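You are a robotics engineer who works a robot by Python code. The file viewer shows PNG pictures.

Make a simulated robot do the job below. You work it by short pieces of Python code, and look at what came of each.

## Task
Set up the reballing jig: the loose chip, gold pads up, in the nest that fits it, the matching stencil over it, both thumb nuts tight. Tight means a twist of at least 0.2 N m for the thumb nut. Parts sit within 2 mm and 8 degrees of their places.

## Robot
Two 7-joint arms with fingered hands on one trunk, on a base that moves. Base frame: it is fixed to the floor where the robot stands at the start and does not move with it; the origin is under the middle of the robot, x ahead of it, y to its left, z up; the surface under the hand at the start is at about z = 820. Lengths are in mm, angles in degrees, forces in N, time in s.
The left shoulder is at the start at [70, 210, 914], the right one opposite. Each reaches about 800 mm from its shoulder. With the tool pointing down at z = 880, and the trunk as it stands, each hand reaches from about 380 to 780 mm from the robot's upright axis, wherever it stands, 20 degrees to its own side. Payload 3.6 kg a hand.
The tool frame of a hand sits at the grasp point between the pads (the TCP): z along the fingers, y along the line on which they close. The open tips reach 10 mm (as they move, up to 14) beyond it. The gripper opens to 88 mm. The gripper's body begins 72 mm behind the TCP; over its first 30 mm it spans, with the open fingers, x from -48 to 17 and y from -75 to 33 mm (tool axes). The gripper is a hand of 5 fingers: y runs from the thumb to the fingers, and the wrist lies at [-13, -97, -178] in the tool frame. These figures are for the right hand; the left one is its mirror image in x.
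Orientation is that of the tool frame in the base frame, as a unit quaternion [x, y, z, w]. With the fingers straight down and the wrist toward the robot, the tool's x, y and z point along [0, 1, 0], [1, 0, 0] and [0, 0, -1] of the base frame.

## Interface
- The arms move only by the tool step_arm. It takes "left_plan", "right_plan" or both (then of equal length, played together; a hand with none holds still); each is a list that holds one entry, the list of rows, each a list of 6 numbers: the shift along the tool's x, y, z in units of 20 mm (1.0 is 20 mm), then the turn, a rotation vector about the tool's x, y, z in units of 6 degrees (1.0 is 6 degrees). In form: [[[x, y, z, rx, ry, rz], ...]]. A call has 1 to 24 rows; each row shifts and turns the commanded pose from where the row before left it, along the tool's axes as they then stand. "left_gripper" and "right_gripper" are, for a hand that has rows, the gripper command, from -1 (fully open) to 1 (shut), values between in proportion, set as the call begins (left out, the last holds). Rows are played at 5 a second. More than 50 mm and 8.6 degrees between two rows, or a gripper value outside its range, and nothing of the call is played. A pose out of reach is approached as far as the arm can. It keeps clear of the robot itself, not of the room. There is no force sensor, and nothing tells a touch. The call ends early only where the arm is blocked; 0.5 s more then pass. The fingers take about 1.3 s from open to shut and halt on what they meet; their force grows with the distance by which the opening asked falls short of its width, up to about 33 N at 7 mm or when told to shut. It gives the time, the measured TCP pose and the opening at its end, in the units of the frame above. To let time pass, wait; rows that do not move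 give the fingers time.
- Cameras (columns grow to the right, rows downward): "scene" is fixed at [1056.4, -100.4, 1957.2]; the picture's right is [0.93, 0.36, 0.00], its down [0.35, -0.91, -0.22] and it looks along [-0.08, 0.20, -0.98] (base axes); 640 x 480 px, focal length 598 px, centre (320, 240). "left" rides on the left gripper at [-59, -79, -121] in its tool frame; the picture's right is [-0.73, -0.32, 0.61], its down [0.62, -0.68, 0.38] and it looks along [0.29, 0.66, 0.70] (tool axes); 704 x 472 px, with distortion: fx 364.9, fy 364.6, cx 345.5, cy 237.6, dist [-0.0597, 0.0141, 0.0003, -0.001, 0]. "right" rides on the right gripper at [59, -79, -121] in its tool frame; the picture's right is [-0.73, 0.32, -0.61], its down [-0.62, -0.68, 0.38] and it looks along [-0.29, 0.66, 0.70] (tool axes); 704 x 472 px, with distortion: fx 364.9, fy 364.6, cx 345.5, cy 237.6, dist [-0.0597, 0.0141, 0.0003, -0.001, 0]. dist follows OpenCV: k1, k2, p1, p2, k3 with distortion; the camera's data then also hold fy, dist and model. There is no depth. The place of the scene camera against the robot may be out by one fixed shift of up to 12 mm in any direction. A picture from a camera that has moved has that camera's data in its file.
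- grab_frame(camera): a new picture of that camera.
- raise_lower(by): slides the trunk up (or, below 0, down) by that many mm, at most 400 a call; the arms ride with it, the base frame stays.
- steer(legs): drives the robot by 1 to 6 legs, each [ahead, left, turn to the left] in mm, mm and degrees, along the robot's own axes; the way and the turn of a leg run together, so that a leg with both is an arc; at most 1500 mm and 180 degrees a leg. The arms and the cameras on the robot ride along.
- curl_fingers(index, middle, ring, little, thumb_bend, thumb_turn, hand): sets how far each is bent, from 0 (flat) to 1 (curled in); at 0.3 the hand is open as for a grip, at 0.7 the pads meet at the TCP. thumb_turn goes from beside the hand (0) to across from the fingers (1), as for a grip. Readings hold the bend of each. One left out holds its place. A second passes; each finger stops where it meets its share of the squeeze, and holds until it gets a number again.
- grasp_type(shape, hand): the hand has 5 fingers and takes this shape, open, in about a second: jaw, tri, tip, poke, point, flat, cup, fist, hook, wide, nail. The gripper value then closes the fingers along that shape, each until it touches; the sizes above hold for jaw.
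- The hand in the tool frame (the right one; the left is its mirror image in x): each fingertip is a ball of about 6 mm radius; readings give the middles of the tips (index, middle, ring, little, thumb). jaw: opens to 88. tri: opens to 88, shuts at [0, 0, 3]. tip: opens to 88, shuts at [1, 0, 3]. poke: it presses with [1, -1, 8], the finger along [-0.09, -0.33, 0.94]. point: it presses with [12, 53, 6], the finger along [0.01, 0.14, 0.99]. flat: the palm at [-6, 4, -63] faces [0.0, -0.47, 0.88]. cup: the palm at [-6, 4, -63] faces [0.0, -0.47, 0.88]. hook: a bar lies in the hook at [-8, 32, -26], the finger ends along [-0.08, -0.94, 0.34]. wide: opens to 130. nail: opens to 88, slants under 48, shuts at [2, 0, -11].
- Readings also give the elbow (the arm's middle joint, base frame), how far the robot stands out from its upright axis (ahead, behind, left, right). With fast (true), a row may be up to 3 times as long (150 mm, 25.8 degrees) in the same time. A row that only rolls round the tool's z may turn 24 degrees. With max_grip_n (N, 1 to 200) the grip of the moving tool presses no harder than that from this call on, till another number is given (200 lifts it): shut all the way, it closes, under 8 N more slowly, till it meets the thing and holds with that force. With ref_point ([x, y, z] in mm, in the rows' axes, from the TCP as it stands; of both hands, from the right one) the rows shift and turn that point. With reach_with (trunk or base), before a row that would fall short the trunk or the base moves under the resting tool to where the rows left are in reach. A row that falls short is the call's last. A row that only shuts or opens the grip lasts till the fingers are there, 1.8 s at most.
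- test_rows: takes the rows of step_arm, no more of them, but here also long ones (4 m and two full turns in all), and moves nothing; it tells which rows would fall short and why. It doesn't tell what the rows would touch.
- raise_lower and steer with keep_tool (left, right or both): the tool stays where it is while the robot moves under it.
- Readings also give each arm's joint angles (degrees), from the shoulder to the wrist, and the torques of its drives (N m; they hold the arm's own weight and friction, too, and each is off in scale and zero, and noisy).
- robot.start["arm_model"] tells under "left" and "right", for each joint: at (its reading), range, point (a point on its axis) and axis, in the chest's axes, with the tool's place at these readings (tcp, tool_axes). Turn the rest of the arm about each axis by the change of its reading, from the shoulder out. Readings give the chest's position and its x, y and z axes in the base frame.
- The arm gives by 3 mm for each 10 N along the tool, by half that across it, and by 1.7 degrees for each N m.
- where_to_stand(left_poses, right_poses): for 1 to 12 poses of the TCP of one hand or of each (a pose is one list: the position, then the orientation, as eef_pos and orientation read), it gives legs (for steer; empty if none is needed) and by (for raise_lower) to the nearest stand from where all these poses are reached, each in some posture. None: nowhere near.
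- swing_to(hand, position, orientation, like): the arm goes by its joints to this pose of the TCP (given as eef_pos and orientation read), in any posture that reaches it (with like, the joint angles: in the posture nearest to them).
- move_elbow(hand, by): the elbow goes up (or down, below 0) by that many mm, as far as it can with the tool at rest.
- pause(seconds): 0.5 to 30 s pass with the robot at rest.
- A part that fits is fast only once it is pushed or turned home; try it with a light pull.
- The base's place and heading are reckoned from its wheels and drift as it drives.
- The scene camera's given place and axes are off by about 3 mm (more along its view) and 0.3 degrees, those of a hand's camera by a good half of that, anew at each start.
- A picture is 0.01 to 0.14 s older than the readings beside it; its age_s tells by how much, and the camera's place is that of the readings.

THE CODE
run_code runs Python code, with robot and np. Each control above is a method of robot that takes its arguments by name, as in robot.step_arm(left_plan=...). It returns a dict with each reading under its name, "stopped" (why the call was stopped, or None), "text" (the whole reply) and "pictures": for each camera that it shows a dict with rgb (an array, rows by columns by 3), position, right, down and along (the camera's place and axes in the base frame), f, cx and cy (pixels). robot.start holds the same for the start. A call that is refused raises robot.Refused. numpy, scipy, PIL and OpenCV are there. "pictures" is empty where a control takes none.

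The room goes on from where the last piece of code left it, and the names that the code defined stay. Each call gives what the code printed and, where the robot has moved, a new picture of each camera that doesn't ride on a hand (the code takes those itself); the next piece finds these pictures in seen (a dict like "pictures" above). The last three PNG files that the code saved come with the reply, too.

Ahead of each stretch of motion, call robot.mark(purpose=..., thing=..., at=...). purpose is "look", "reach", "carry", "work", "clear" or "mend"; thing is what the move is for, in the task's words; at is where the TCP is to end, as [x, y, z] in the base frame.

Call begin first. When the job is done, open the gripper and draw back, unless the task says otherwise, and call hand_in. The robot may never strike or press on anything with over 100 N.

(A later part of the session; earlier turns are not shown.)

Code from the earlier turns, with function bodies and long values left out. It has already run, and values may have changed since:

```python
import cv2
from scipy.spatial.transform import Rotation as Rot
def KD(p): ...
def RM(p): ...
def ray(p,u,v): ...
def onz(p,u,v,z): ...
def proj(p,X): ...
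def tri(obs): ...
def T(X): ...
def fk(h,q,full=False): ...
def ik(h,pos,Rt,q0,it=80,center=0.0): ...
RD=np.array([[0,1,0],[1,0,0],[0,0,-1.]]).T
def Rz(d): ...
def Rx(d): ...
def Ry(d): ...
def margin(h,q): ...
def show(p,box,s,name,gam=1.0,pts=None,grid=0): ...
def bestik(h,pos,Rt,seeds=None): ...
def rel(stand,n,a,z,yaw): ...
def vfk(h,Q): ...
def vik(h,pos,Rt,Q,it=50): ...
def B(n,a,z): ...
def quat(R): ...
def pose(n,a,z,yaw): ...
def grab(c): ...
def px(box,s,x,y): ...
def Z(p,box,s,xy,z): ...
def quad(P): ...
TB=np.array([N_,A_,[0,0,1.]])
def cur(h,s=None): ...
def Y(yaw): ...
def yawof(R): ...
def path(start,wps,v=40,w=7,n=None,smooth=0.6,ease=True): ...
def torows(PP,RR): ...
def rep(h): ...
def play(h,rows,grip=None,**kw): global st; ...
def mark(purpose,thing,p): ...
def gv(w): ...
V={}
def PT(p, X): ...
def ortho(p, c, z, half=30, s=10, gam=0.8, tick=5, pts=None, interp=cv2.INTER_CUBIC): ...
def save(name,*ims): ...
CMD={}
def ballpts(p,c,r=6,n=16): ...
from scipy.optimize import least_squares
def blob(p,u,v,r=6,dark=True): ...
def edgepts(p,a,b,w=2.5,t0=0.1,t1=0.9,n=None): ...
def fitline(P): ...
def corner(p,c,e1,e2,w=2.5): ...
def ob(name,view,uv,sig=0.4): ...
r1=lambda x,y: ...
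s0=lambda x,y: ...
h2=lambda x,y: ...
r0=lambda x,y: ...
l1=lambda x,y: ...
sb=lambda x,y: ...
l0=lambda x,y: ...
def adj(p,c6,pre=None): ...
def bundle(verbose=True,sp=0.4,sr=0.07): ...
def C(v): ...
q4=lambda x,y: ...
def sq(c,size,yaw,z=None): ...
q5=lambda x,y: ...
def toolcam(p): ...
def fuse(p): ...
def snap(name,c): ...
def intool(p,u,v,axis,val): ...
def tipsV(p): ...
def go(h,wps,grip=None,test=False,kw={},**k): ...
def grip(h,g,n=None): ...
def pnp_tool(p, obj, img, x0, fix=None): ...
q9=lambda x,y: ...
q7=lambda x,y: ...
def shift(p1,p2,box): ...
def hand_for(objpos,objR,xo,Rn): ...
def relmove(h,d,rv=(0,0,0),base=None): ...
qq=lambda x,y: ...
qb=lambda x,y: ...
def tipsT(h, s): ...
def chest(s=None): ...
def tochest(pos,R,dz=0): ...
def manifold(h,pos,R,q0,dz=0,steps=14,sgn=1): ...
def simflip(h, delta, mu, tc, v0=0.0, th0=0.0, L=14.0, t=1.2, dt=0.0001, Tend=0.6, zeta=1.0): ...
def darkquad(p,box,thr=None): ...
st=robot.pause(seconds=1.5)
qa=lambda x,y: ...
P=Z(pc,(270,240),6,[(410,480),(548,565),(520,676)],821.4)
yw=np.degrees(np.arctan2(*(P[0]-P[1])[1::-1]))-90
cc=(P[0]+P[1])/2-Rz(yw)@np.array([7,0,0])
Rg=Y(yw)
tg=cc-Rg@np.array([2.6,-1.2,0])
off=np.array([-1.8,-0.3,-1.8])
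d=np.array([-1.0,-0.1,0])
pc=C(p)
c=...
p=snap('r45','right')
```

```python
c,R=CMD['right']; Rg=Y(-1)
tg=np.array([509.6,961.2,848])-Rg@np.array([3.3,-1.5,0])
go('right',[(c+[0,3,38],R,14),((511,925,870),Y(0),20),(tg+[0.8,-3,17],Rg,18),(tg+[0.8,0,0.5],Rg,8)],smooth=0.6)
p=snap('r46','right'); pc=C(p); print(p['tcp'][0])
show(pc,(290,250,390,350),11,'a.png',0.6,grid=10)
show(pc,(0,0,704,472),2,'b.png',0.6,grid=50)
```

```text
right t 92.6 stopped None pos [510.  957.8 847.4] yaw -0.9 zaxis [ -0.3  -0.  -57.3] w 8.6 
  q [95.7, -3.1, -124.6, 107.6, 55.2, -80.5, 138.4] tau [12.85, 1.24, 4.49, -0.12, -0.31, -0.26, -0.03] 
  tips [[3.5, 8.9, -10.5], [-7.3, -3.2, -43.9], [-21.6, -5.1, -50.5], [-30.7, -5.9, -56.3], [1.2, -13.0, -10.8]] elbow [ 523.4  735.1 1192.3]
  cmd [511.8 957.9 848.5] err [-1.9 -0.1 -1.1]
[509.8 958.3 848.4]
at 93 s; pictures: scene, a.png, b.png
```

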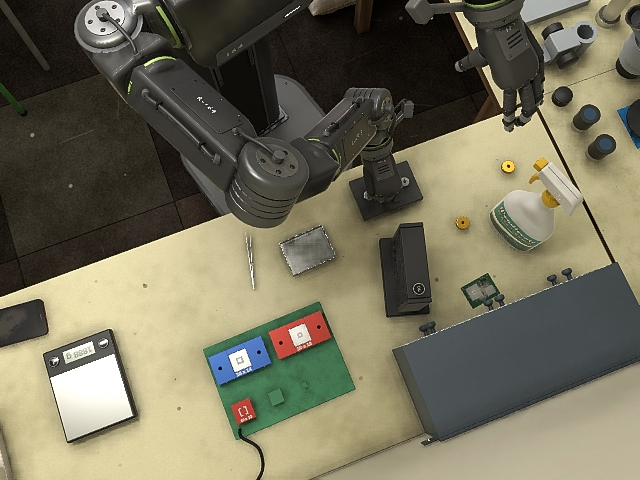

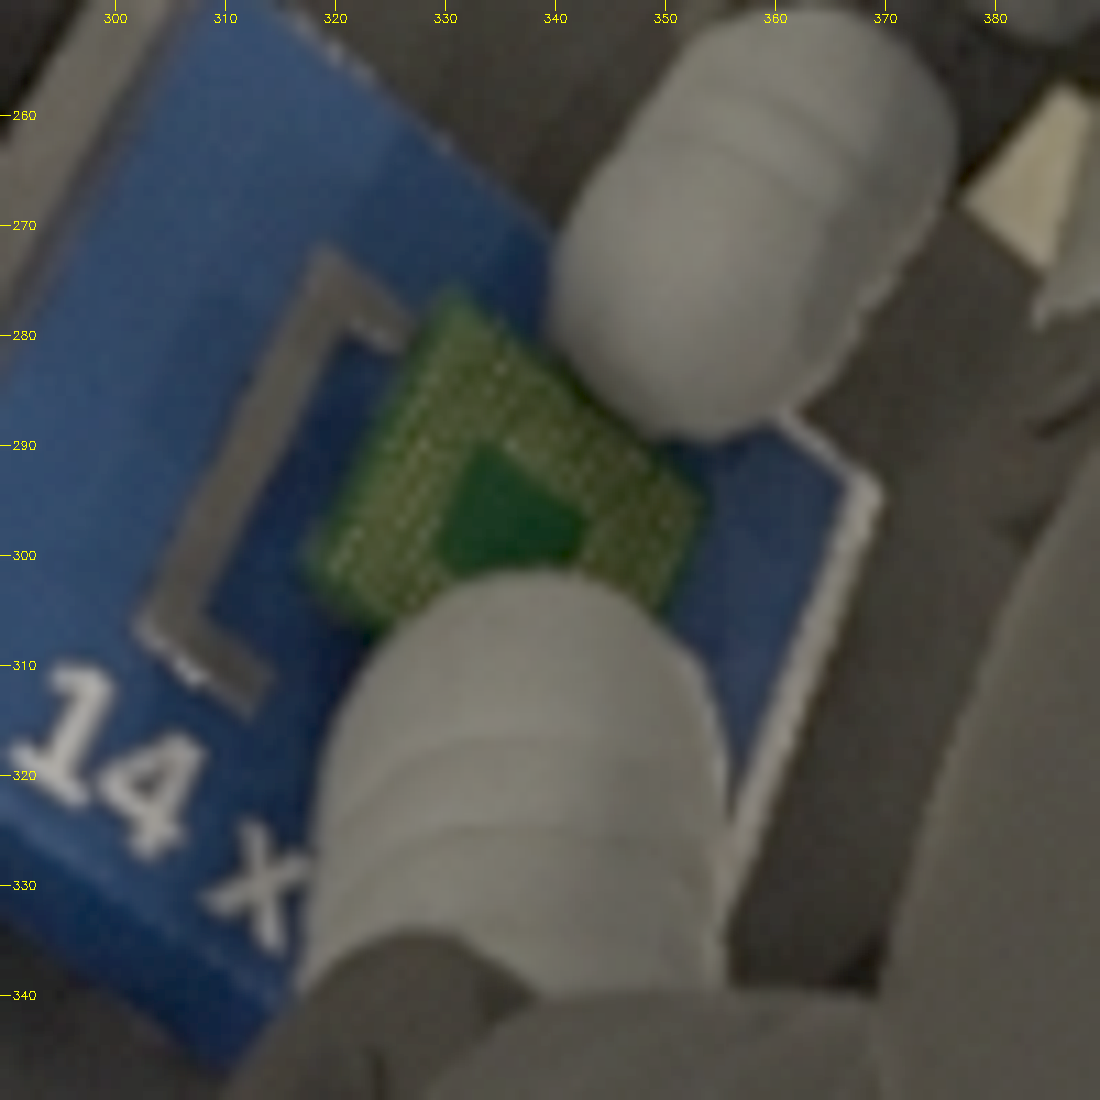

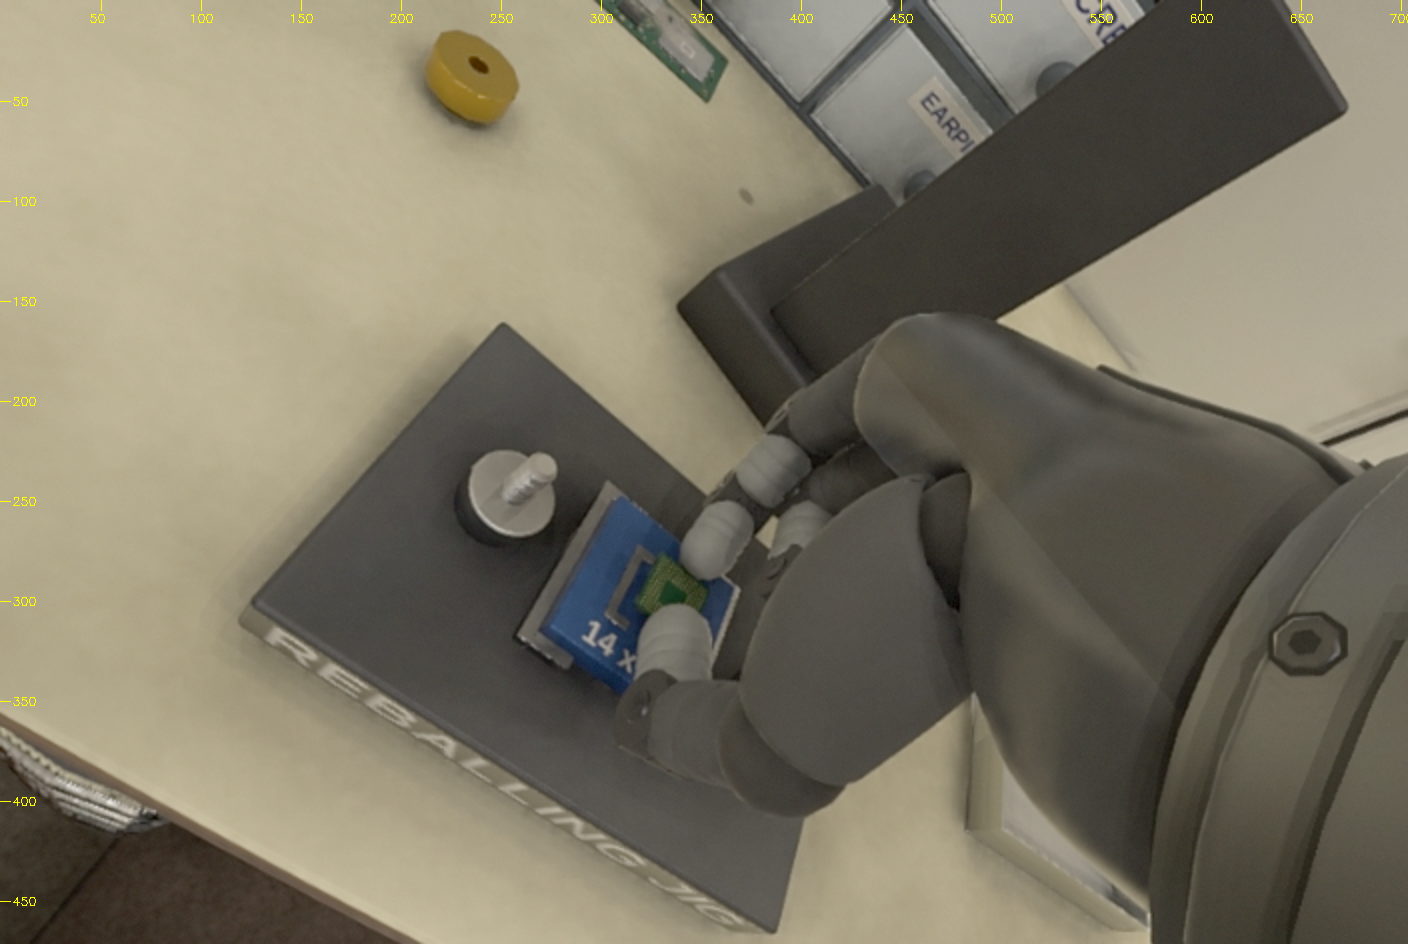

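```python
p=V['r46'];pc=C(p); qa=lambda x,y:px((290,250),11,x,y)
def lineT(p,a,b,z,w=2.0,t0=.1,t1=.9):
    E=edgepts(p,a,b,w,t0,t1); pc=C(p); P=np.array([intool(pc,*e,2,z)[:2] for e in E]); nr,d=fitline(P)
    if abs(nr[0])>abs(nr[1]): return 'x',round(d/nr[0],2),round(np.degrees(np.arctan(nr[1]/nr[0])),1),len(P)
    return 'y',round(d/nr[1],2),round(-np.degrees(np.arctan(nr[0]/nr[1])),1),len(P)
print('chip corners',[intool(pc,*qa(*c),2,-6)[:2] for c in [(452,283),(710,497),(307,562)]],intool(pc,*qa(298,570),2,-4.8)[:2])
print('chip left(bottom edge)',lineT(p,qa(398,365),qa(300,562),-4.8),'far',lineT(p,qa(452,283),qa(535,345),-6),lineT(p,qa(665,455),qa(710,497),-6,t0=0,t1=1),'right',lineT(p,qa(712,500),qa(668,615),-6))
print('centre sq',[intool(pc,*qa(*c),2,-6)[:2] for c in [(483,440),(592,517),(428,545)]])
for z in (1.5,2.8,4):
    print(z,'rim',[intool(pc,*qa(*c),2,z)[:2] for c in [(326,240),(132,625),(347,318),(203,612)]],'outer',lineT(p,qa(326,240),qa(132,625),z,1.5),'inner',lineT(p,qa(345,330),qa(203,612),z,1.5))
a=ortho(pc,p['tcp'][0],854.4,half=14,s=30,gam=.6,tick=2); b_=ortho(pc,p['tcp'][0],845.6,half=14,s=30,gam=.6,tick=2); save('a.png',a,b_)
```

```text
chip corners [array([10.1,  5.1]), array([-3.6,  4.8]), array([10.6, -8.6])] [10.3 -8.3]
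chip left(bottom edge) ('x', np.float64(9.39), np.float64(1.9), 2) far ('y', np.float64(4.19), np.float64(4.4), 4) ('y', np.float64(2.75), np.float64(-32.1), 2) right ('x', np.float64(-3.26), np.float64(12.8), 4)
centre sq [array([6.2, 0.3]), array([0.8, 0.6]), array([ 6.5, -4.9])]
1.5 rim [array([12.5,  8.5]), array([ 12.6, -10.5]), array([10.3,  6.2]), array([10.3, -8.3])] outer ('x', np.float64(12.62), np.float64(0.1), 15) inner ('x', np.float64(10.36), np.float64(0.8), 11)
2.8 rim [array([12. ,  9.5]), array([12.1, -9.7]), array([9.8, 7.1]), array([ 9.8, -7.5])] outer ('x', np.float64(12.13), np.float64(0.1), 15) inner ('x', np.float64(9.85), np.float64(0.8), 11)
4 rim [array([11.6, 10.3]), array([11.7, -9. ]), array([9.3, 8. ]), array([ 9.3, -6.8])] outer ('x', np.float64(11.67), np.float64(0.1), 15) inner ('x', np.float64(9.38), np.float64(0.8), 11)
at 93 s; pictures: a.png
```

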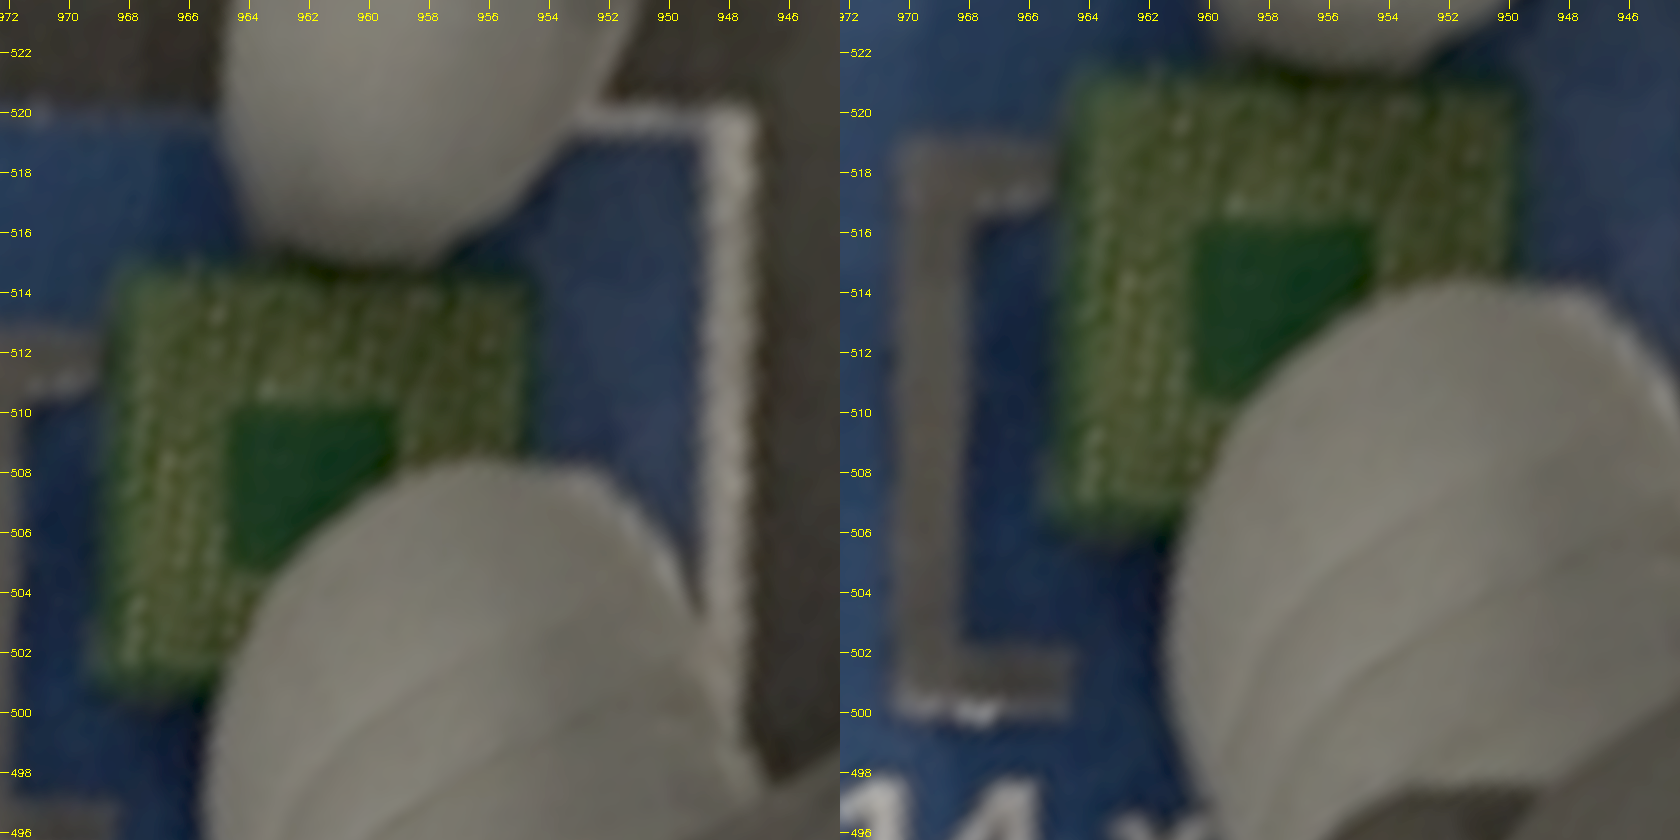

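```python
def relabout(h,d,rv,pt):
    c,R=CMD[h]; R2=R@Rot.from_rotvec(np.radians(rv)).as_matrix(); pt=np.array(pt,float)
    return c+R@(pt+np.array(d,float))-R2@pt,R2
t=relabout('right',(-0.9,1.85,5.2),(0,0,-1.4),(3.4,-2,-6))
go('right',[t],v=2.5)
p=snap('r47','right'); pc=C(p); print(p['tcp'][0],shift(V['r46'],p,(328,280,345,300)))
show(pc,(290,250,390,350),11,'a.png',0.6,grid=10)
```

```text
right t 93.8 stopped None pos [512.3 957.9 845.4] yaw 0.3 zaxis [ -0.3  -0.  -57.3] w 8.6 
  q [94.1, -1.9, -124.0, 107.5, 53.4, -80.9, 136.4] tau [11.98, 1.19, 4.41, 0.16, -0.39, -0.26, -0.02] 
  tips [[3.5, 8.9, -10.5], [-7.3, -3.2, -43.9], [-21.6, -5.1, -50.5], [-30.7, -5.9, -56.3], [1.2, -13.0, -10.8]] elbow [ 529.1  731.3 1185.9]
  cmd [513.8 957.  843.3] err [-1.5  1.   2.1]
[512.  957.7 845. ] ([0.03999999910593033, -0.009999999776482582], 0.994)
at 94 s; pictures: scene, a.png
```

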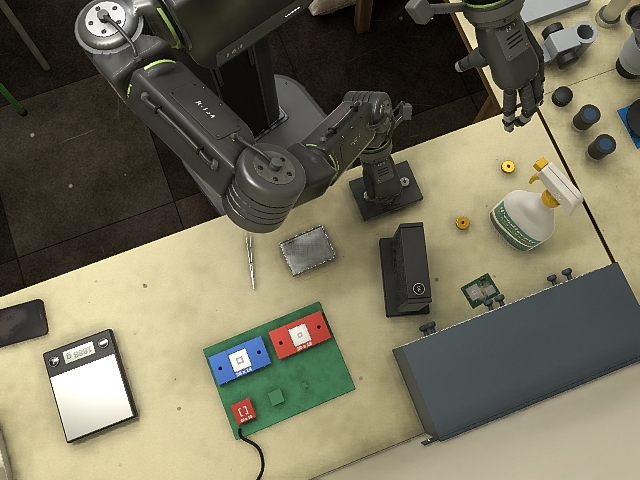

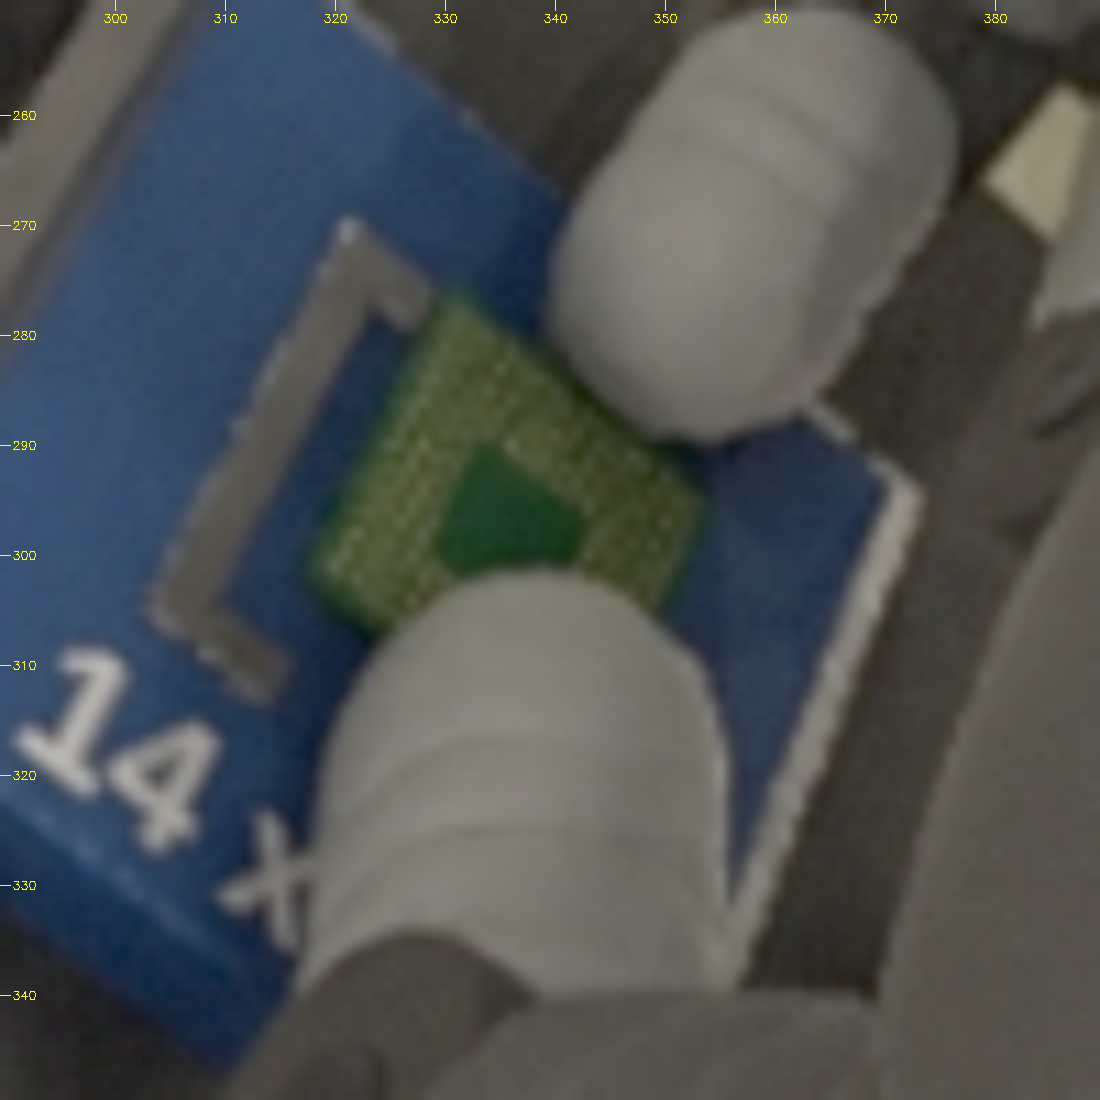

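```python
JC=np.array([508.7,961.7]); JY=-1.0
def cast(pc,u,v):
    o,d=ray(pc,u,v);o=TB@o;d=TB@d
    def at(z): return o+d*(z-o[2])/d[2]
    def loc(X): return Rz(-JY)[:2,:2]@(X[:2]-JC)
    X=at(845); 
    if np.abs(loc(X)).max()<18.5: return X
    X=at(842)
    if np.abs(loc(X)).max()<23: return X
    X=at(850);l_=loc(X)
    if np.hypot(l_[0],abs(l_[1])-38)<13: return X
    X=at(838);l_=loc(X)
    if abs(l_[0])<43 and abs(l_[1])<63: return X
    X=at(829);l_=loc(X)
    if -50<l_[0]<0 and abs(l_[1])<63: return o+d*(467.5-o[0])/d[0]
    X=at(828)
    if np.hypot(X[0]-624,X[1]-1074)<22: return X
    return None
def handmask(h='right'):
    m=np.full((472,704),255,'u1')
    poly=np.array([(704,120),(440,145),(380,195),(345,245),(322,270),(310,300),(298,365),(305,395),(400,420),(480,400),(560,472),(704,472)])
    if h=='left': poly[:,0]=691-poly[:,0]
    cv2.fillPoly(m,[poly],0); return m
def motion(v1,v2,mask=None,castf=None):
    p1,p2=V[v1],V[v2]; c1=C(p1); g1,g2=[cv2.cvtColor(p['rgb'],cv2.COLOR_RGB2GRAY) for p in (p1,p2)]
    g2=np.clip(g2*(np.median(g1[100:400,50:300])/np.median(g2[100:400,50:300])),0,255).astype('u1')
    m=cv2.erode(handmask(p1['cam']) if mask is None else mask,np.ones((11,11),'u1'))
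    F=cv2.goodFeaturesToTrack(g1,400,0.005,6,mask=m)[:,0]; X=[(castf or cast)(c1,*f) for f in F]
    k=[i for i,x_ in enumerate(X) if x_ is not None]; F=F[k]; X=np.array([X[i] for i in k])
    G0=PT(C(p2),X).astype('f4')
    G,ok,err=cv2.calcOpticalFlowPyrLK(g1,g2,F,G0.copy(),winSize=(13,13),maxLevel=1,flags=cv2.OPTFLOW_USE_INITIAL_FLOW)
    ok=ok[:,0]>0; X=X[ok];G=G[ok]; pp,R=p1['tcp']; Xt=(X-pp)@R
    def f(x): return (PT(c1,pp+((Xt-x[:3])@Rot.from_rotvec(np.radians(x[3:])).as_matrix())@R.T)-G).ravel()
    s=least_squares(f,np.zeros(6)); s=least_squares(f,s.x,loss='cauchy',f_scale=0.25)
    sd=np.sqrt(np.diag(np.linalg.inv(s.jac.T@s.jac)))*0.25
    print(v1,v2,'n',len(X),'tool motion',s.x.round(2).tolist(),'sd',sd.round(2).tolist(),'med px %.2f'%np.median(np.abs(s.fun)))
    return s.x
motion('r46','r47'); motion('r19','r20'); motion('r20','r21'); motion('r21','r46'); motion('r21','r47'); motion('r39','r40');motion('r40','r41')
```

```text
r46 r47 n 123 tool motion [-1.41, 2.22, 4.87, 0.13, -0.14, -1.16] sd [0.02, 0.02, 0.06, 0.05, 0.06, 0.02] med px 0.21
r19 r20 n 137 tool motion [1.8, -0.06, 4.6, 0.11, 0.12, 0.49] sd [0.02, 0.02, 0.05, 0.05, 0.05, 0.02] med px 0.22
r20 r21 n 124 tool motion [-0.01, -0.09, 0.88, 0.05, 0.08, 0.03] sd [0.02, 0.02, 0.04, 0.04, 0.03, 0.01] med px 0.09
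r21 r46 n 113 tool motion [-1.74, 0.58, -15.57, 0.58, -1.73, 0.31] sd [0.04, 0.03, 0.09, 0.07, 0.08, 0.02] med px 0.48
r21 r47 n 113 tool motion [-3.35, 2.77, -10.71, 0.76, -1.78, -0.87] sd [0.03, 0.03, 0.08, 0.07, 0.08, 0.02] med px 0.37
r39 r40 n 172 tool motion [0.28, -0.44, 0.35, 0.02, -0.0, -0.17] sd [0.01, 0.03, 0.07, 0.05, 0.05, 0.02] med px 0.09
r40 r41 n 182 tool motion [0.13, -0.19, 0.29, 0.05, 0.06, -0.01] sd [0.01, 0.03, 0.07, 0.05, 0.04, 0.02] med px 0.07
at 94 s; pictures: none, as the robot has not moved
```

```python
p=V['r47'];pc=C(p)
for z in (-2,-0.9): print(z,'rim',[intool(pc,*qa(*c),2,z)[:2] for c in [(350,217),(146,613),(371,300),(219,602)]],'outer',lineT(p,qa(350,217),qa(146,613),z,1.5))
go('right',[relmove('right',(0.1,0.3,3.0))],v=1.5)
p=snap('r48','right'); pc=C(p); print(p['tcp'][0],shift(V['r47'],p,(328,280,345,300))); m=motion('r47','r48')
show(pc,(290,250,390,350),11,'a.png',0.6,grid=10)
```

```text
-2 rim [array([13.4,  7.5]), array([ 13.7, -11.8]), array([11.1,  5.1]), array([11.4, -9.6])] outer ('x', np.float64(13.73), np.float64(1.8), 16)
-0.9 rim [array([13. ,  8.3]), array([ 13.3, -11.1]), array([10.7,  5.9]), array([10.9, -9. ])] outer ('x', np.float64(13.33), np.float64(1.8), 16)
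right t 94.9 stopped None pos [511.7 956.1 840.2] yaw 0.3 zaxis [ -0.3  -0.  -57.3] w 8.7 
  q [93.8, -1.9, -124.2, 107.4, 52.9, -80.9, 136.6] tau [11.55, 0.13, 4.1, -0.11, -0.28, -0.24, 0.0] 
  tips [[2.8, 8.4, -11.2], [-7.3, -3.2, -43.9], [-21.6, -5.1, -50.5], [-30.7, -5.9, -56.3], [1.3, -14.1, -11.2]] elbow [ 529.6  728.  1186.5]
  cmd [514.1 957.1 840.3] err [-2.4 -1.  -0.1]
[511.4 955.9 840.7] ([1.0199999809265137, 1.8799999952316284], 0.949)
r47 r48 n 116 tool motion [-0.46, -0.28, 2.44, 0.05, 0.14, -0.02] sd [0.02, 0.02, 0.05, 0.04, 0.05, 0.01] med px 0.12
at 95 s; pictures: scene, a.png
```

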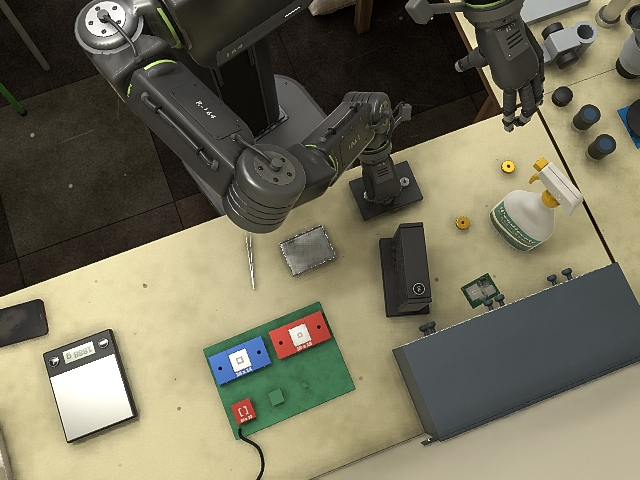

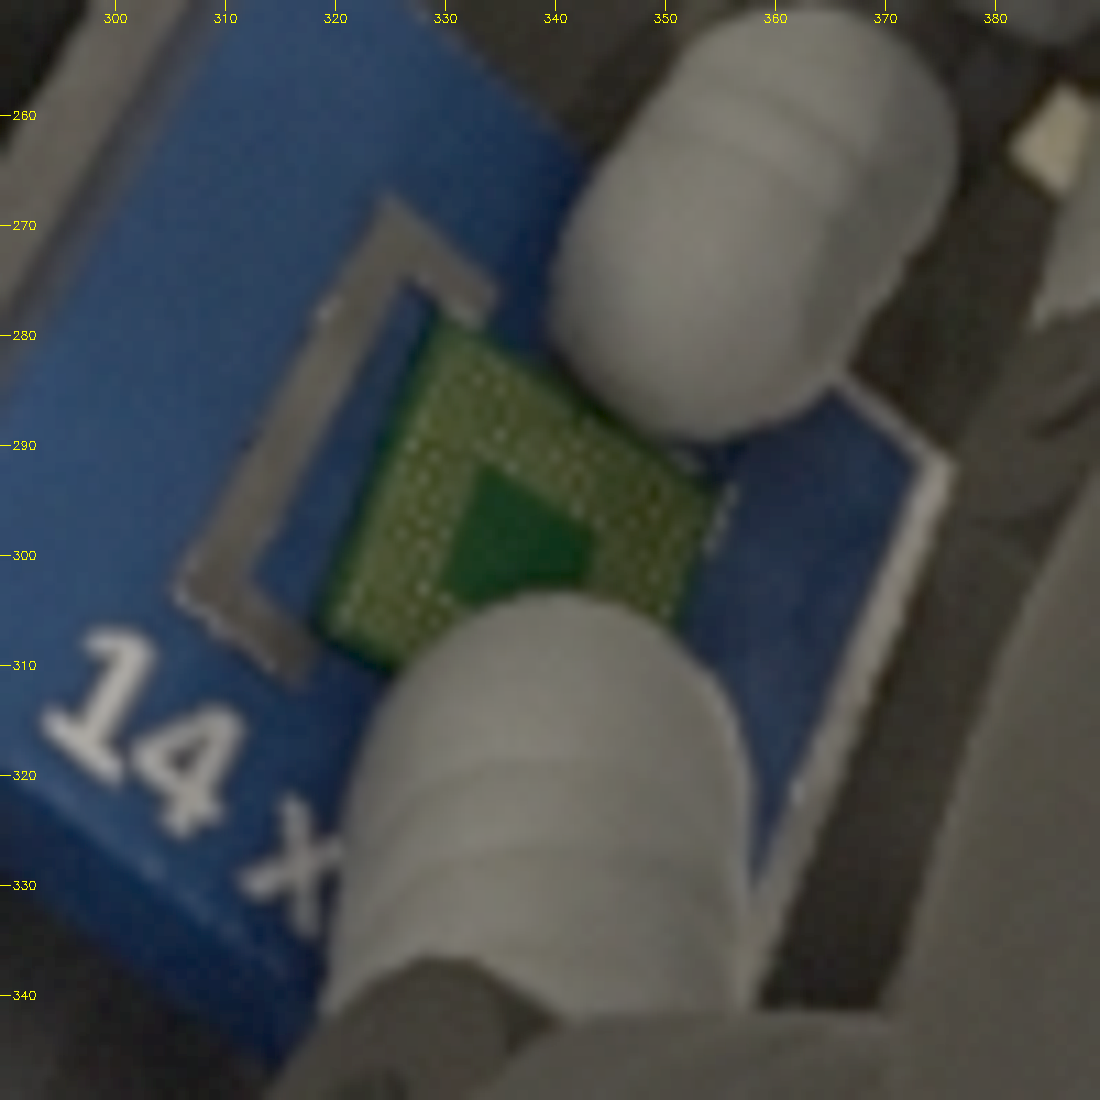

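```python
p=V['r48'];pc=C(p)
for z in (-6,-5): print('chip',z,[intool(pc,*qa(*c),2,z)[:2] for c in [(442,312),(720,488),(318,630)]],'sq',[intool(pc,*qa(*c),2,z)[:2] for c in [(482,463),(600,540),(437,580)]])
for z in (-4.7,-3.4): print(z,'rim',[intool(pc,*qa(*c),2,z)[:2] for c in [(386,190),(170,595),(411,280),(246,585)]],'outer',lineT(p,qa(386,190),qa(170,595),z,1.5))
a=ortho(pc,p['tcp'][0]+[-2,3,0],p['tcp'][0][2]+5.5,half=14,s=30,gam=.6,tick=2); pc7=C('r47'); b_=ortho(pc7,pc7['tcp'][0]+[-2,3,0],pc7['tcp'][0][2]+5.5,half=14,s=30,gam=.6,tick=2); save('a.png',b_,a)
print('thumb',shift(V['r47'],p,(305,335,345,375)),'index',shift(V['r47'],p,(345,250,375,280)),'base of thumb',shift(V['r47'],p,(372,300,420,400)),V['r47']['st']['right_bend'],st['right_bend'])
```

```text
chip -6 [array([9.9, 3.8]), array([-3.9,  5.5]), array([  9.1, -10.5])] sq [array([ 5.9, -0.5]), array([0.1, 0. ]), array([ 5.6, -5.8])]
chip -5 [array([9.5, 4.5]), array([-4.5,  6.2]), array([ 8.7, -9.9])] sq [array([5.4, 0.2]), array([-0.4,  0.7]), array([ 5.2, -5.2])]
-4.7 rim [array([13.6,  7.6]), array([ 14.2, -12.2]), array([11.1,  5. ]), array([ 11.8, -10. ])] outer ('x', np.float64(13.79), np.float64(2.1), 16)
-3.4 rim [array([13.1,  8.6]), array([ 13.7, -11.4]), array([10.6,  6. ]), array([11.3, -9.2])] outer ('x', np.float64(13.31), np.float64(2.1), 16)
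thumb ([2.390000104904175, 2.75], 0.97) index ([0.20000000298023224, -0.03999999910593033], 0.997) base of thumb ([1.4500000476837158, 1.3899999856948853], 0.987) [0.74, 0.97, 0.98, 0.99, 0.5, 1.0] [0.74, 0.97, 0.98, 0.99, 0.5, 1.0]
at 95 s; pictures: a.png
```

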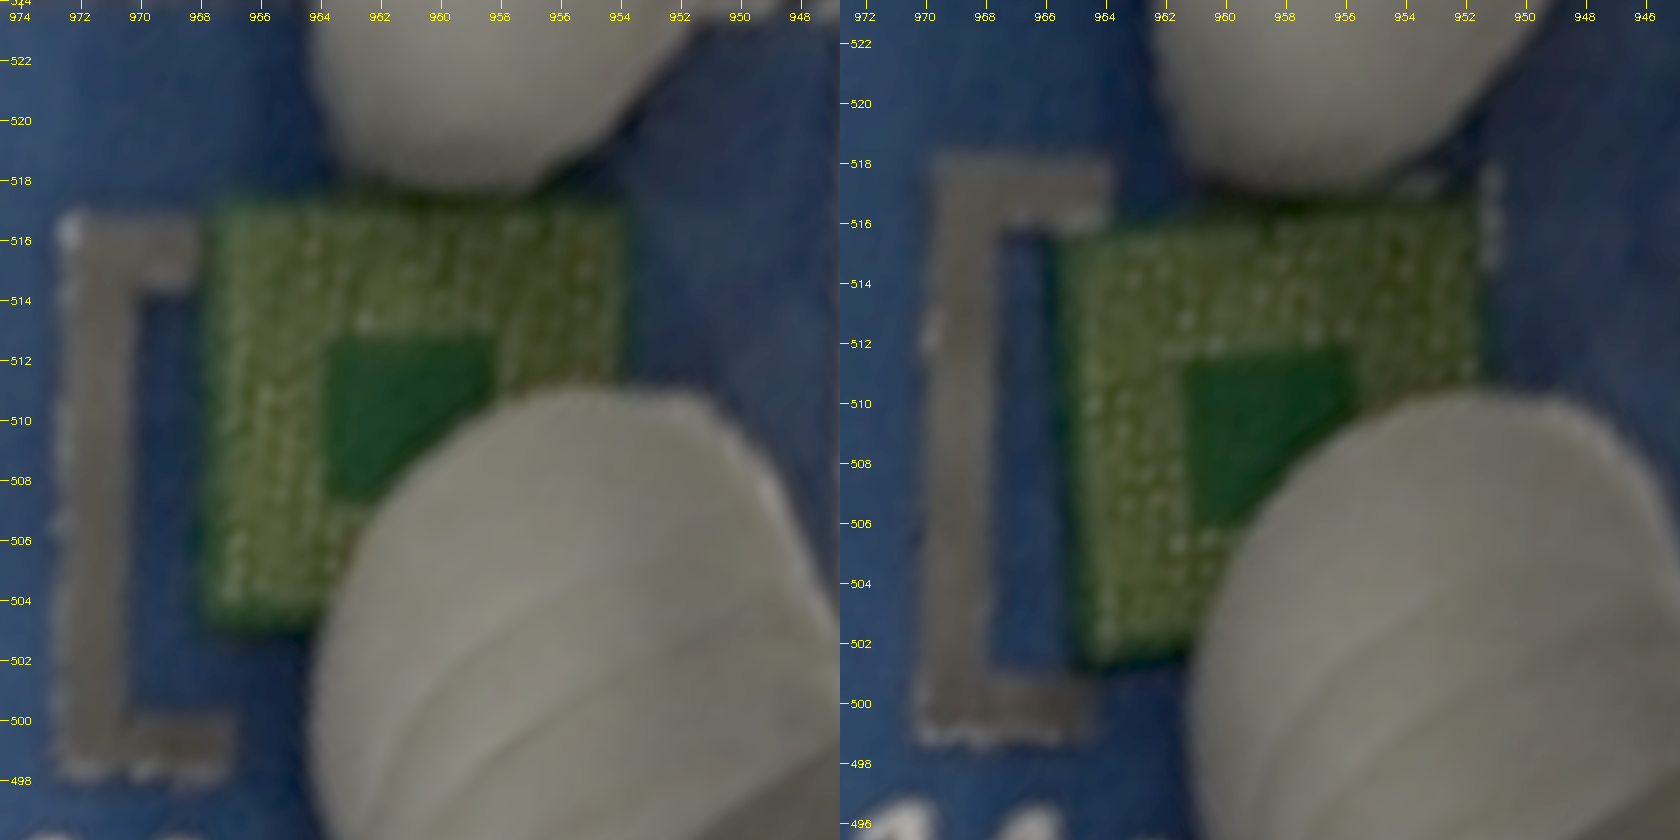

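```python
t=relabout('right',(1.5,0.6,-0.5),(0,0,6.3),(2.6,-2.5,-5.5))
go('right',[t],v=1.0,w=2.5)
p=snap('r49','right'); pc=C(p); print(p['tcp'][0],'chip',shift(V['r48'],p,(328,282,345,302)),'thumb',shift(V['r48'],p,(305,335,345,375))); m=motion('r48','r49')
show(pc,(290,250,390,350),11,'a.png',0.6,grid=10)
def toolortho(p,c,z,half=14,s=30,gam=.6):
    pc=C(p); q=dict(pc); pp,R=p['tcp']; M=RD@R.T  # re-express so that the tool is upright at the origin
    q['position']=TB.T@(M@(TB@pc['position']-pp)); 
    for k in('right','down','along'): q[k]=TB.T@(M@(TB@pc[k]))
    return ortho(q,(c[1],c[0]),-z,half=half,s=s,gam=gam,tick=2)
save('b.png',toolortho(V['r48'],(3,-2),-5.3),toolortho(p,(3,-2),-5.3))
```

```text
right t 96.4 stopped None pos [513.2 958.3 840.4] yaw -5.7 zaxis [ -0.3  -0.2 -57.3] w 9.0 
  q [94.7, -4.7, -125.1, 104.4, 57.9, -81.4, 140.9] tau [11.73, 0.71, 4.06, -0.52, -0.3, -0.24, 0.01] 
  tips [[3.6, 8.2, -11.9], [-7.3, -3.2, -43.9], [-21.6, -5.1, -50.5], [-30.7, -5.9, -56.3], [1.3, -14.1, -11.2]] elbow [ 522.7  743.2 1193.6]
  cmd [514.3 958.3 840.8] err [-1.2  0.  -0.4]
[512.9 958.3 840.9] chip ([0.33000001311302185, 0.07999999821186066], 0.977) thumb ([-0.6000000238418579, 0.8399999737739563], 0.99)
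r48 r49 n 109 tool motion [1.78, 1.37, 0.81, 0.0, -0.1, 5.92] sd [0.04, 0.04, 0.09, 0.1, 0.1, 0.03] med px 0.92
at 97 s; pictures: scene, a.png, b.png
```

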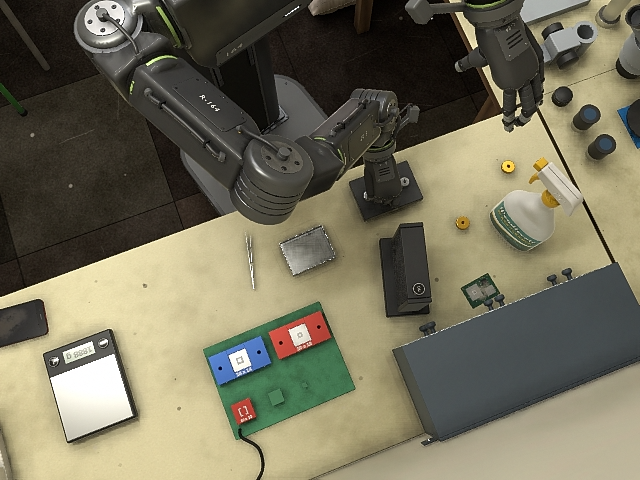

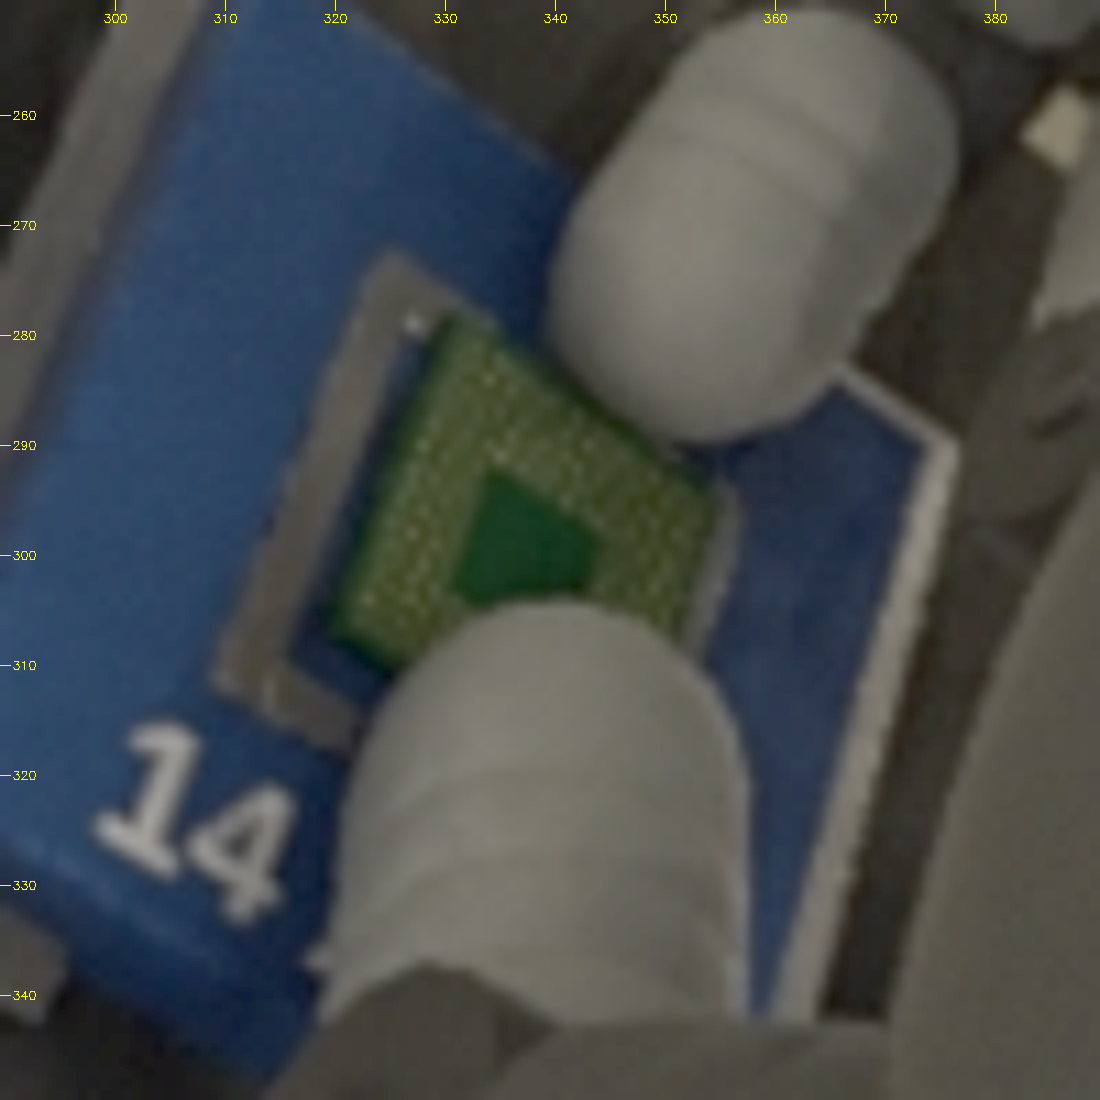

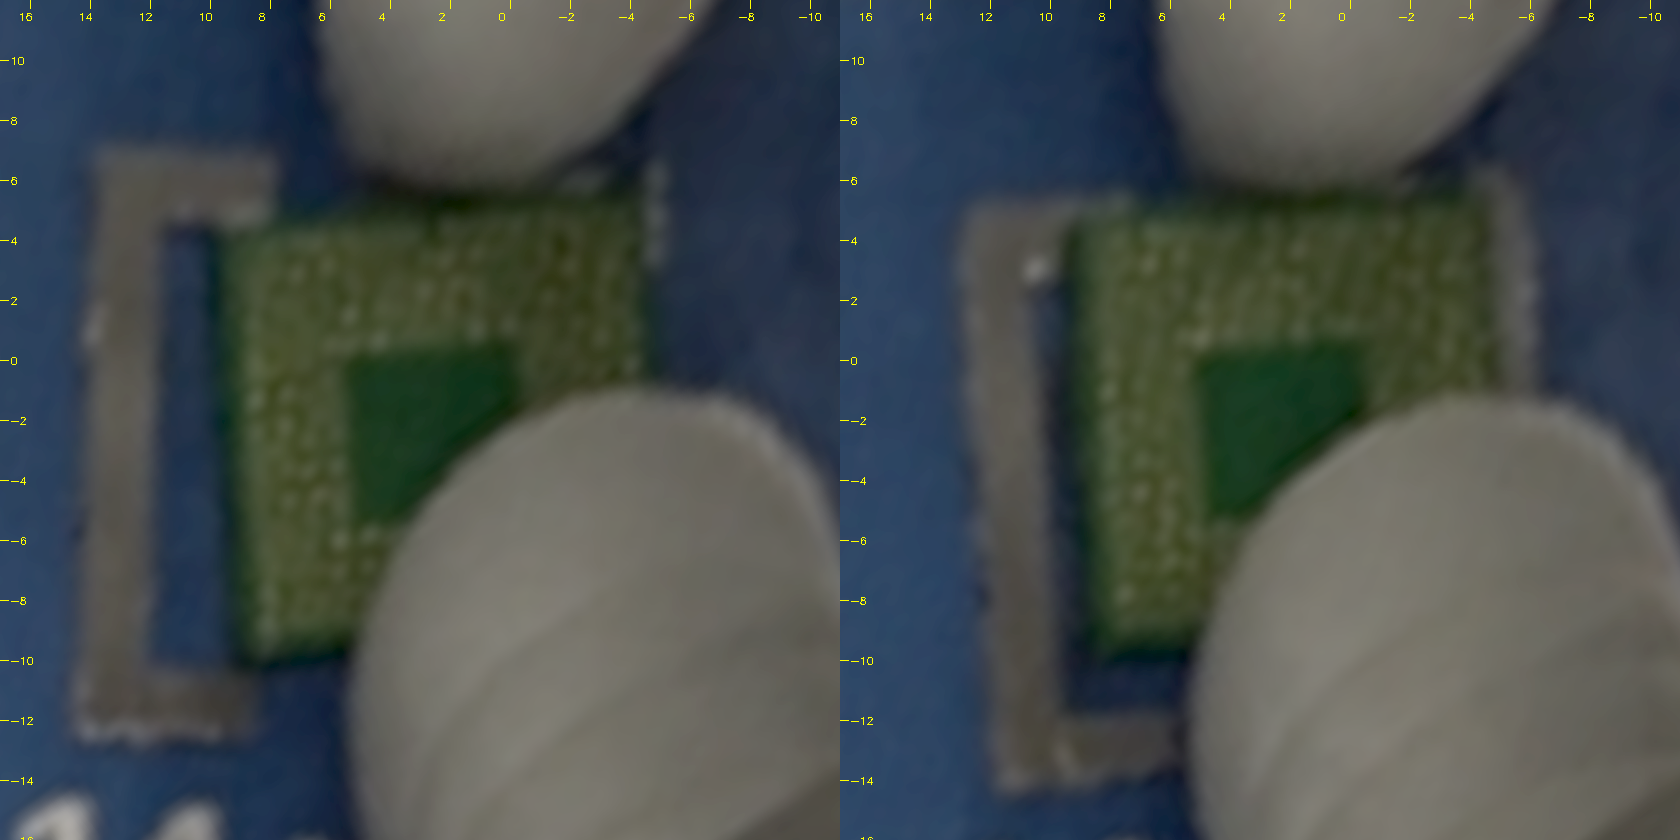

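```python
def moved(p1,x):
    c1=dict(C(p1)); pp,R=p1['tcp']; Q=R@Rot.from_rotvec(np.radians(x[3:])).as_matrix()@R.T; Qb=TB.T@Q@TB
    c1['position']=TB.T@(Q@(TB@c1['position']-pp)+pp+R@x[:3])
    for k in('right','down','along'): c1[k]=Qb@c1[k]
    return c1
UV=np.stack(np.meshgrid(np.arange(704),np.arange(472)),-1).reshape(-1,1,2).astype(float)
_und={}
def planepts(pc,uv,z,key=None):
    K,D=KD(pc)
    if key and key in _und: x=_und[key]
    else:
        x=cv2.undistortPoints(np.array(uv,float).reshape(-1,1,2),K,D)[:,0]
        if key:_und[key]=x
    d=np.c_[x,np.ones(len(x))]@RM(pc)@TB.T; o=TB@pc['position']
    t=np.where(d[:,2]<-0.05,(z-o[2])/np.minimum(d[:,2],-0.05),1000)
    return o+d*t[:,None]
def fastproj(p,X):
    Xc=(X@TB-p['position'])@RM(p).T; K,D=KD(p)
    x=Xc[:,0]/Xc[:,2];y=Xc[:,1]/Xc[:,2];r2=x*x+y*y;k=1+D[0]*r2+D[1]*r2*r2
    return np.stack([K[0,0]*(x*k+2*D[2]*x*y+D[3]*(r2+2*x*x))+K[0,2],K[1,1]*(y*k+D[2]*(r2+2*y*y)+2*D[3]*x*y)+K[1,2]],1)
def motion(v1,v2,mask=None,castf=None,z0=841,quiet=False):
    p1,p2=V[v1],V[v2]; c1=C(p1); g1,g2=[cv2.cvtColor(p['rgb'],cv2.COLOR_RGB2GRAY).astype('f4') for p in (p1,p2)]
    def nrm(g): l_=np.log(g+10); return np.clip(128+110*(l_-cv2.GaussianBlur(l_,(0,0),12)),0,255).astype('u1')
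    g1,g2=nrm(g1),nrm(g2)
    m=cv2.erode(handmask(p1['cam']) if mask is None else mask,np.ones((13,13),'u1'))
    F=cv2.goodFeaturesToTrack(cv2.GaussianBlur(g1,(0,0),1),400,0.02,6,mask=m,blockSize=5)[:,0]; X=[(castf or cast)(c1,*f) for f in F]
    k=[i for i,x_ in enumerate(X) if x_ is not None]; F=F[k]; X=np.array([X[i] for i in k])
    pp,R=p1['tcp']; x=np.r_[R.T@(p2['tcp'][0]-pp),np.degrees(Rot.from_matrix(R.T@p2['tcp'][1]).as_rotvec())]
    W=planepts(c1,UV,z0,'full')
    for it in range(3):
        c2=moved(p1,x); mp=fastproj(c2,W).reshape(472,704,2).astype('f4'); w2=cv2.remap(g2,mp[...,0],mp[...,1],cv2.INTER_CUBIC)
        G0=fastproj(c1,planepts(c2,fastproj(c2,X),z0)).astype('f4')
        Gw,ok,err=cv2.calcOpticalFlowPyrLK(g1,w2,F,G0.copy(),winSize=(13,13),maxLevel=1 if it==0 else 0,flags=cv2.OPTFLOW_USE_INITIAL_FLOW)
        G=fastproj(c2,planepts(c1,Gw,z0)); Gi=np.clip(G.round().astype(int),0,[703,471]); ok=(ok[:,0]>0)&(m[Gi[:,1],Gi[:,0]]>0)&(np.abs(G-Gi).max(1)<1)
        f=lambda x:(fastproj(moved(p1,x),X[ok])-G[ok]).ravel()
        s=least_squares(f,x,loss='soft_l1',f_scale=0.5); s=least_squares(f,s.x,loss='cauchy',f_scale=0.25); x=s.x
    sd=np.sqrt(np.diag(np.linalg.inv(s.jac.T@s.jac)))*0.25
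    if not quiet: print(v1,v2,'n',ok.sum(),'tool motion',x.round(2).tolist(),'sd',sd.round(2).tolist(),'med px %.2f'%np.median(np.abs(s.fun)))
    return x
for a_,b_ in (('r46','r47'),('r47','r48'),('r48','r49'),('r47','r49'),('r21','r48'),('r21','r49'),('r22','r49'),('r31','r49'),('r46','r49')):
    x_=motion(a_,b_); print('    implied z of',b_,(V[a_]['tcp'][0]+V[a_]['tcp'][1]@x_[:3]))
```

```text
r46 r47 n 79 tool motion [-1.41, 2.25, 4.86, 0.15, -0.19, -1.17] sd [0.02, 0.03, 0.06, 0.06, 0.05, 0.02] med px 0.11
    implied z of r47 [512.  956.9 843.5]
r47 r48 n 77 tool motion [-0.45, -0.27, 2.52, 0.08, 0.16, -0.01] sd [0.02, 0.02, 0.06, 0.07, 0.06, 0.02] med px 0.11
    implied z of r48 [511.7 957.3 842.4]
r48 r49 n 86 tool motion [1.5, 1.59, 1.22, -0.36, -0.08, 5.8] sd [0.05, 0.04, 0.09, 0.1, 0.09, 0.03] med px 0.62
    implied z of r49 [513.  957.4 839.4]
r47 r49 n 74 tool motion [1.12, 1.21, 3.45, -0.13, 0.14, 5.75] sd [0.04, 0.05, 0.1, 0.09, 0.09, 0.03] med px 0.49
    implied z of r49 [513.2 958.8 841.5]
r21 r48 n 104 tool motion [-3.96, 2.49, -8.08, 0.87, -1.56, -0.89] sd [0.03, 0.03, 0.09, 0.08, 0.08, 0.03] med px 0.37
    implied z of r48 [511.3 955.5 841.9]
r21 r49 n 104 tool motion [-2.65, 4.14, -6.32, 0.47, -1.38, 4.79] sd [0.04, 0.05, 0.12, 0.08, 0.09, 0.03] med px 0.98
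    implied z of r49 [513.  956.8 840.2]
r22 r49 n 67 tool motion [1.9, 5.56, 33.87, 0.31, 0.35, 8.52] sd [0.04, 0.04, 0.11, 0.13, 0.14, 0.03] med px 0.61
    implied z of r49 [513.5 957.8 839.1]
r31 r49 n 63 tool motion [-2.49, 4.73, 23.59, 0.19, 0.29, 4.8] sd [0.04, 0.06, 0.1, 0.1, 0.08, 0.04] med px 0.54
    implied z of r49 [513.1 957.5 839.5]
r46 r49 n 79 tool motion [-0.39, 3.4, 8.33, 0.05, -0.11, 4.63] sd [0.03, 0.05, 0.1, 0.08, 0.08, 0.03] med px 0.51
    implied z of r49 [513.1 957.9 840. ]
at 97 s; pictures: none, as the robot has not moved
```

```python
go('right',[relmove('right',(0.45,-1.3,-0.1))],v=0.8)
p=snap('r50','right'); pc=C(p); print(p['tcp'][0],'chip',shift(V['r49'],p,(328,282,345,302)),'thumb',shift(V['r49'],p,(305,335,345,375))); m=motion('r49','r50')
show(pc,(290,250,390,350),11,'a.png',0.6,grid=10)
save('b.png',toolortho(V['r49'],(3,-2),-5.3),toolortho(p,(3,-2),-5.3))
```

```text
right t 98.1 stopped None pos [510.4 958.6 839.7] yaw -5.7 zaxis [ -0.3  -0.2 -57.3] w 8.9 
  q [95.0, -5.1, -125.2, 104.6, 58.3, -81.3, 141.2] tau [12.67, 1.07, 4.5, 0.0, -0.21, -0.4, -0.04] 
  tips [[3.3, 8.7, -10.8], [-7.3, -3.2, -43.9], [-21.6, -5.1, -50.5], [-30.7, -5.9, -56.3], [1.9, -13.8, -11.2]] elbow [ 523.2  743.4 1192.3]
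  cmd [513.1 958.9 840.9] err [-2.7 -0.4 -1.2]
[510.6 958.8 840.4] chip ([-0.7599999904632568, -1.5199999809265137], 0.961) thumb ([-2.140000104904175, -2.390000104904175], 0.989)
r49 r50 n 66 tool motion [0.65, -1.79, -0.27, 0.11, 0.07, 0.01] sd [0.02, 0.03, 0.08, 0.07, 0.07, 0.02] med px 0.13
at 98 s; pictures: scene, a.png, b.png
```

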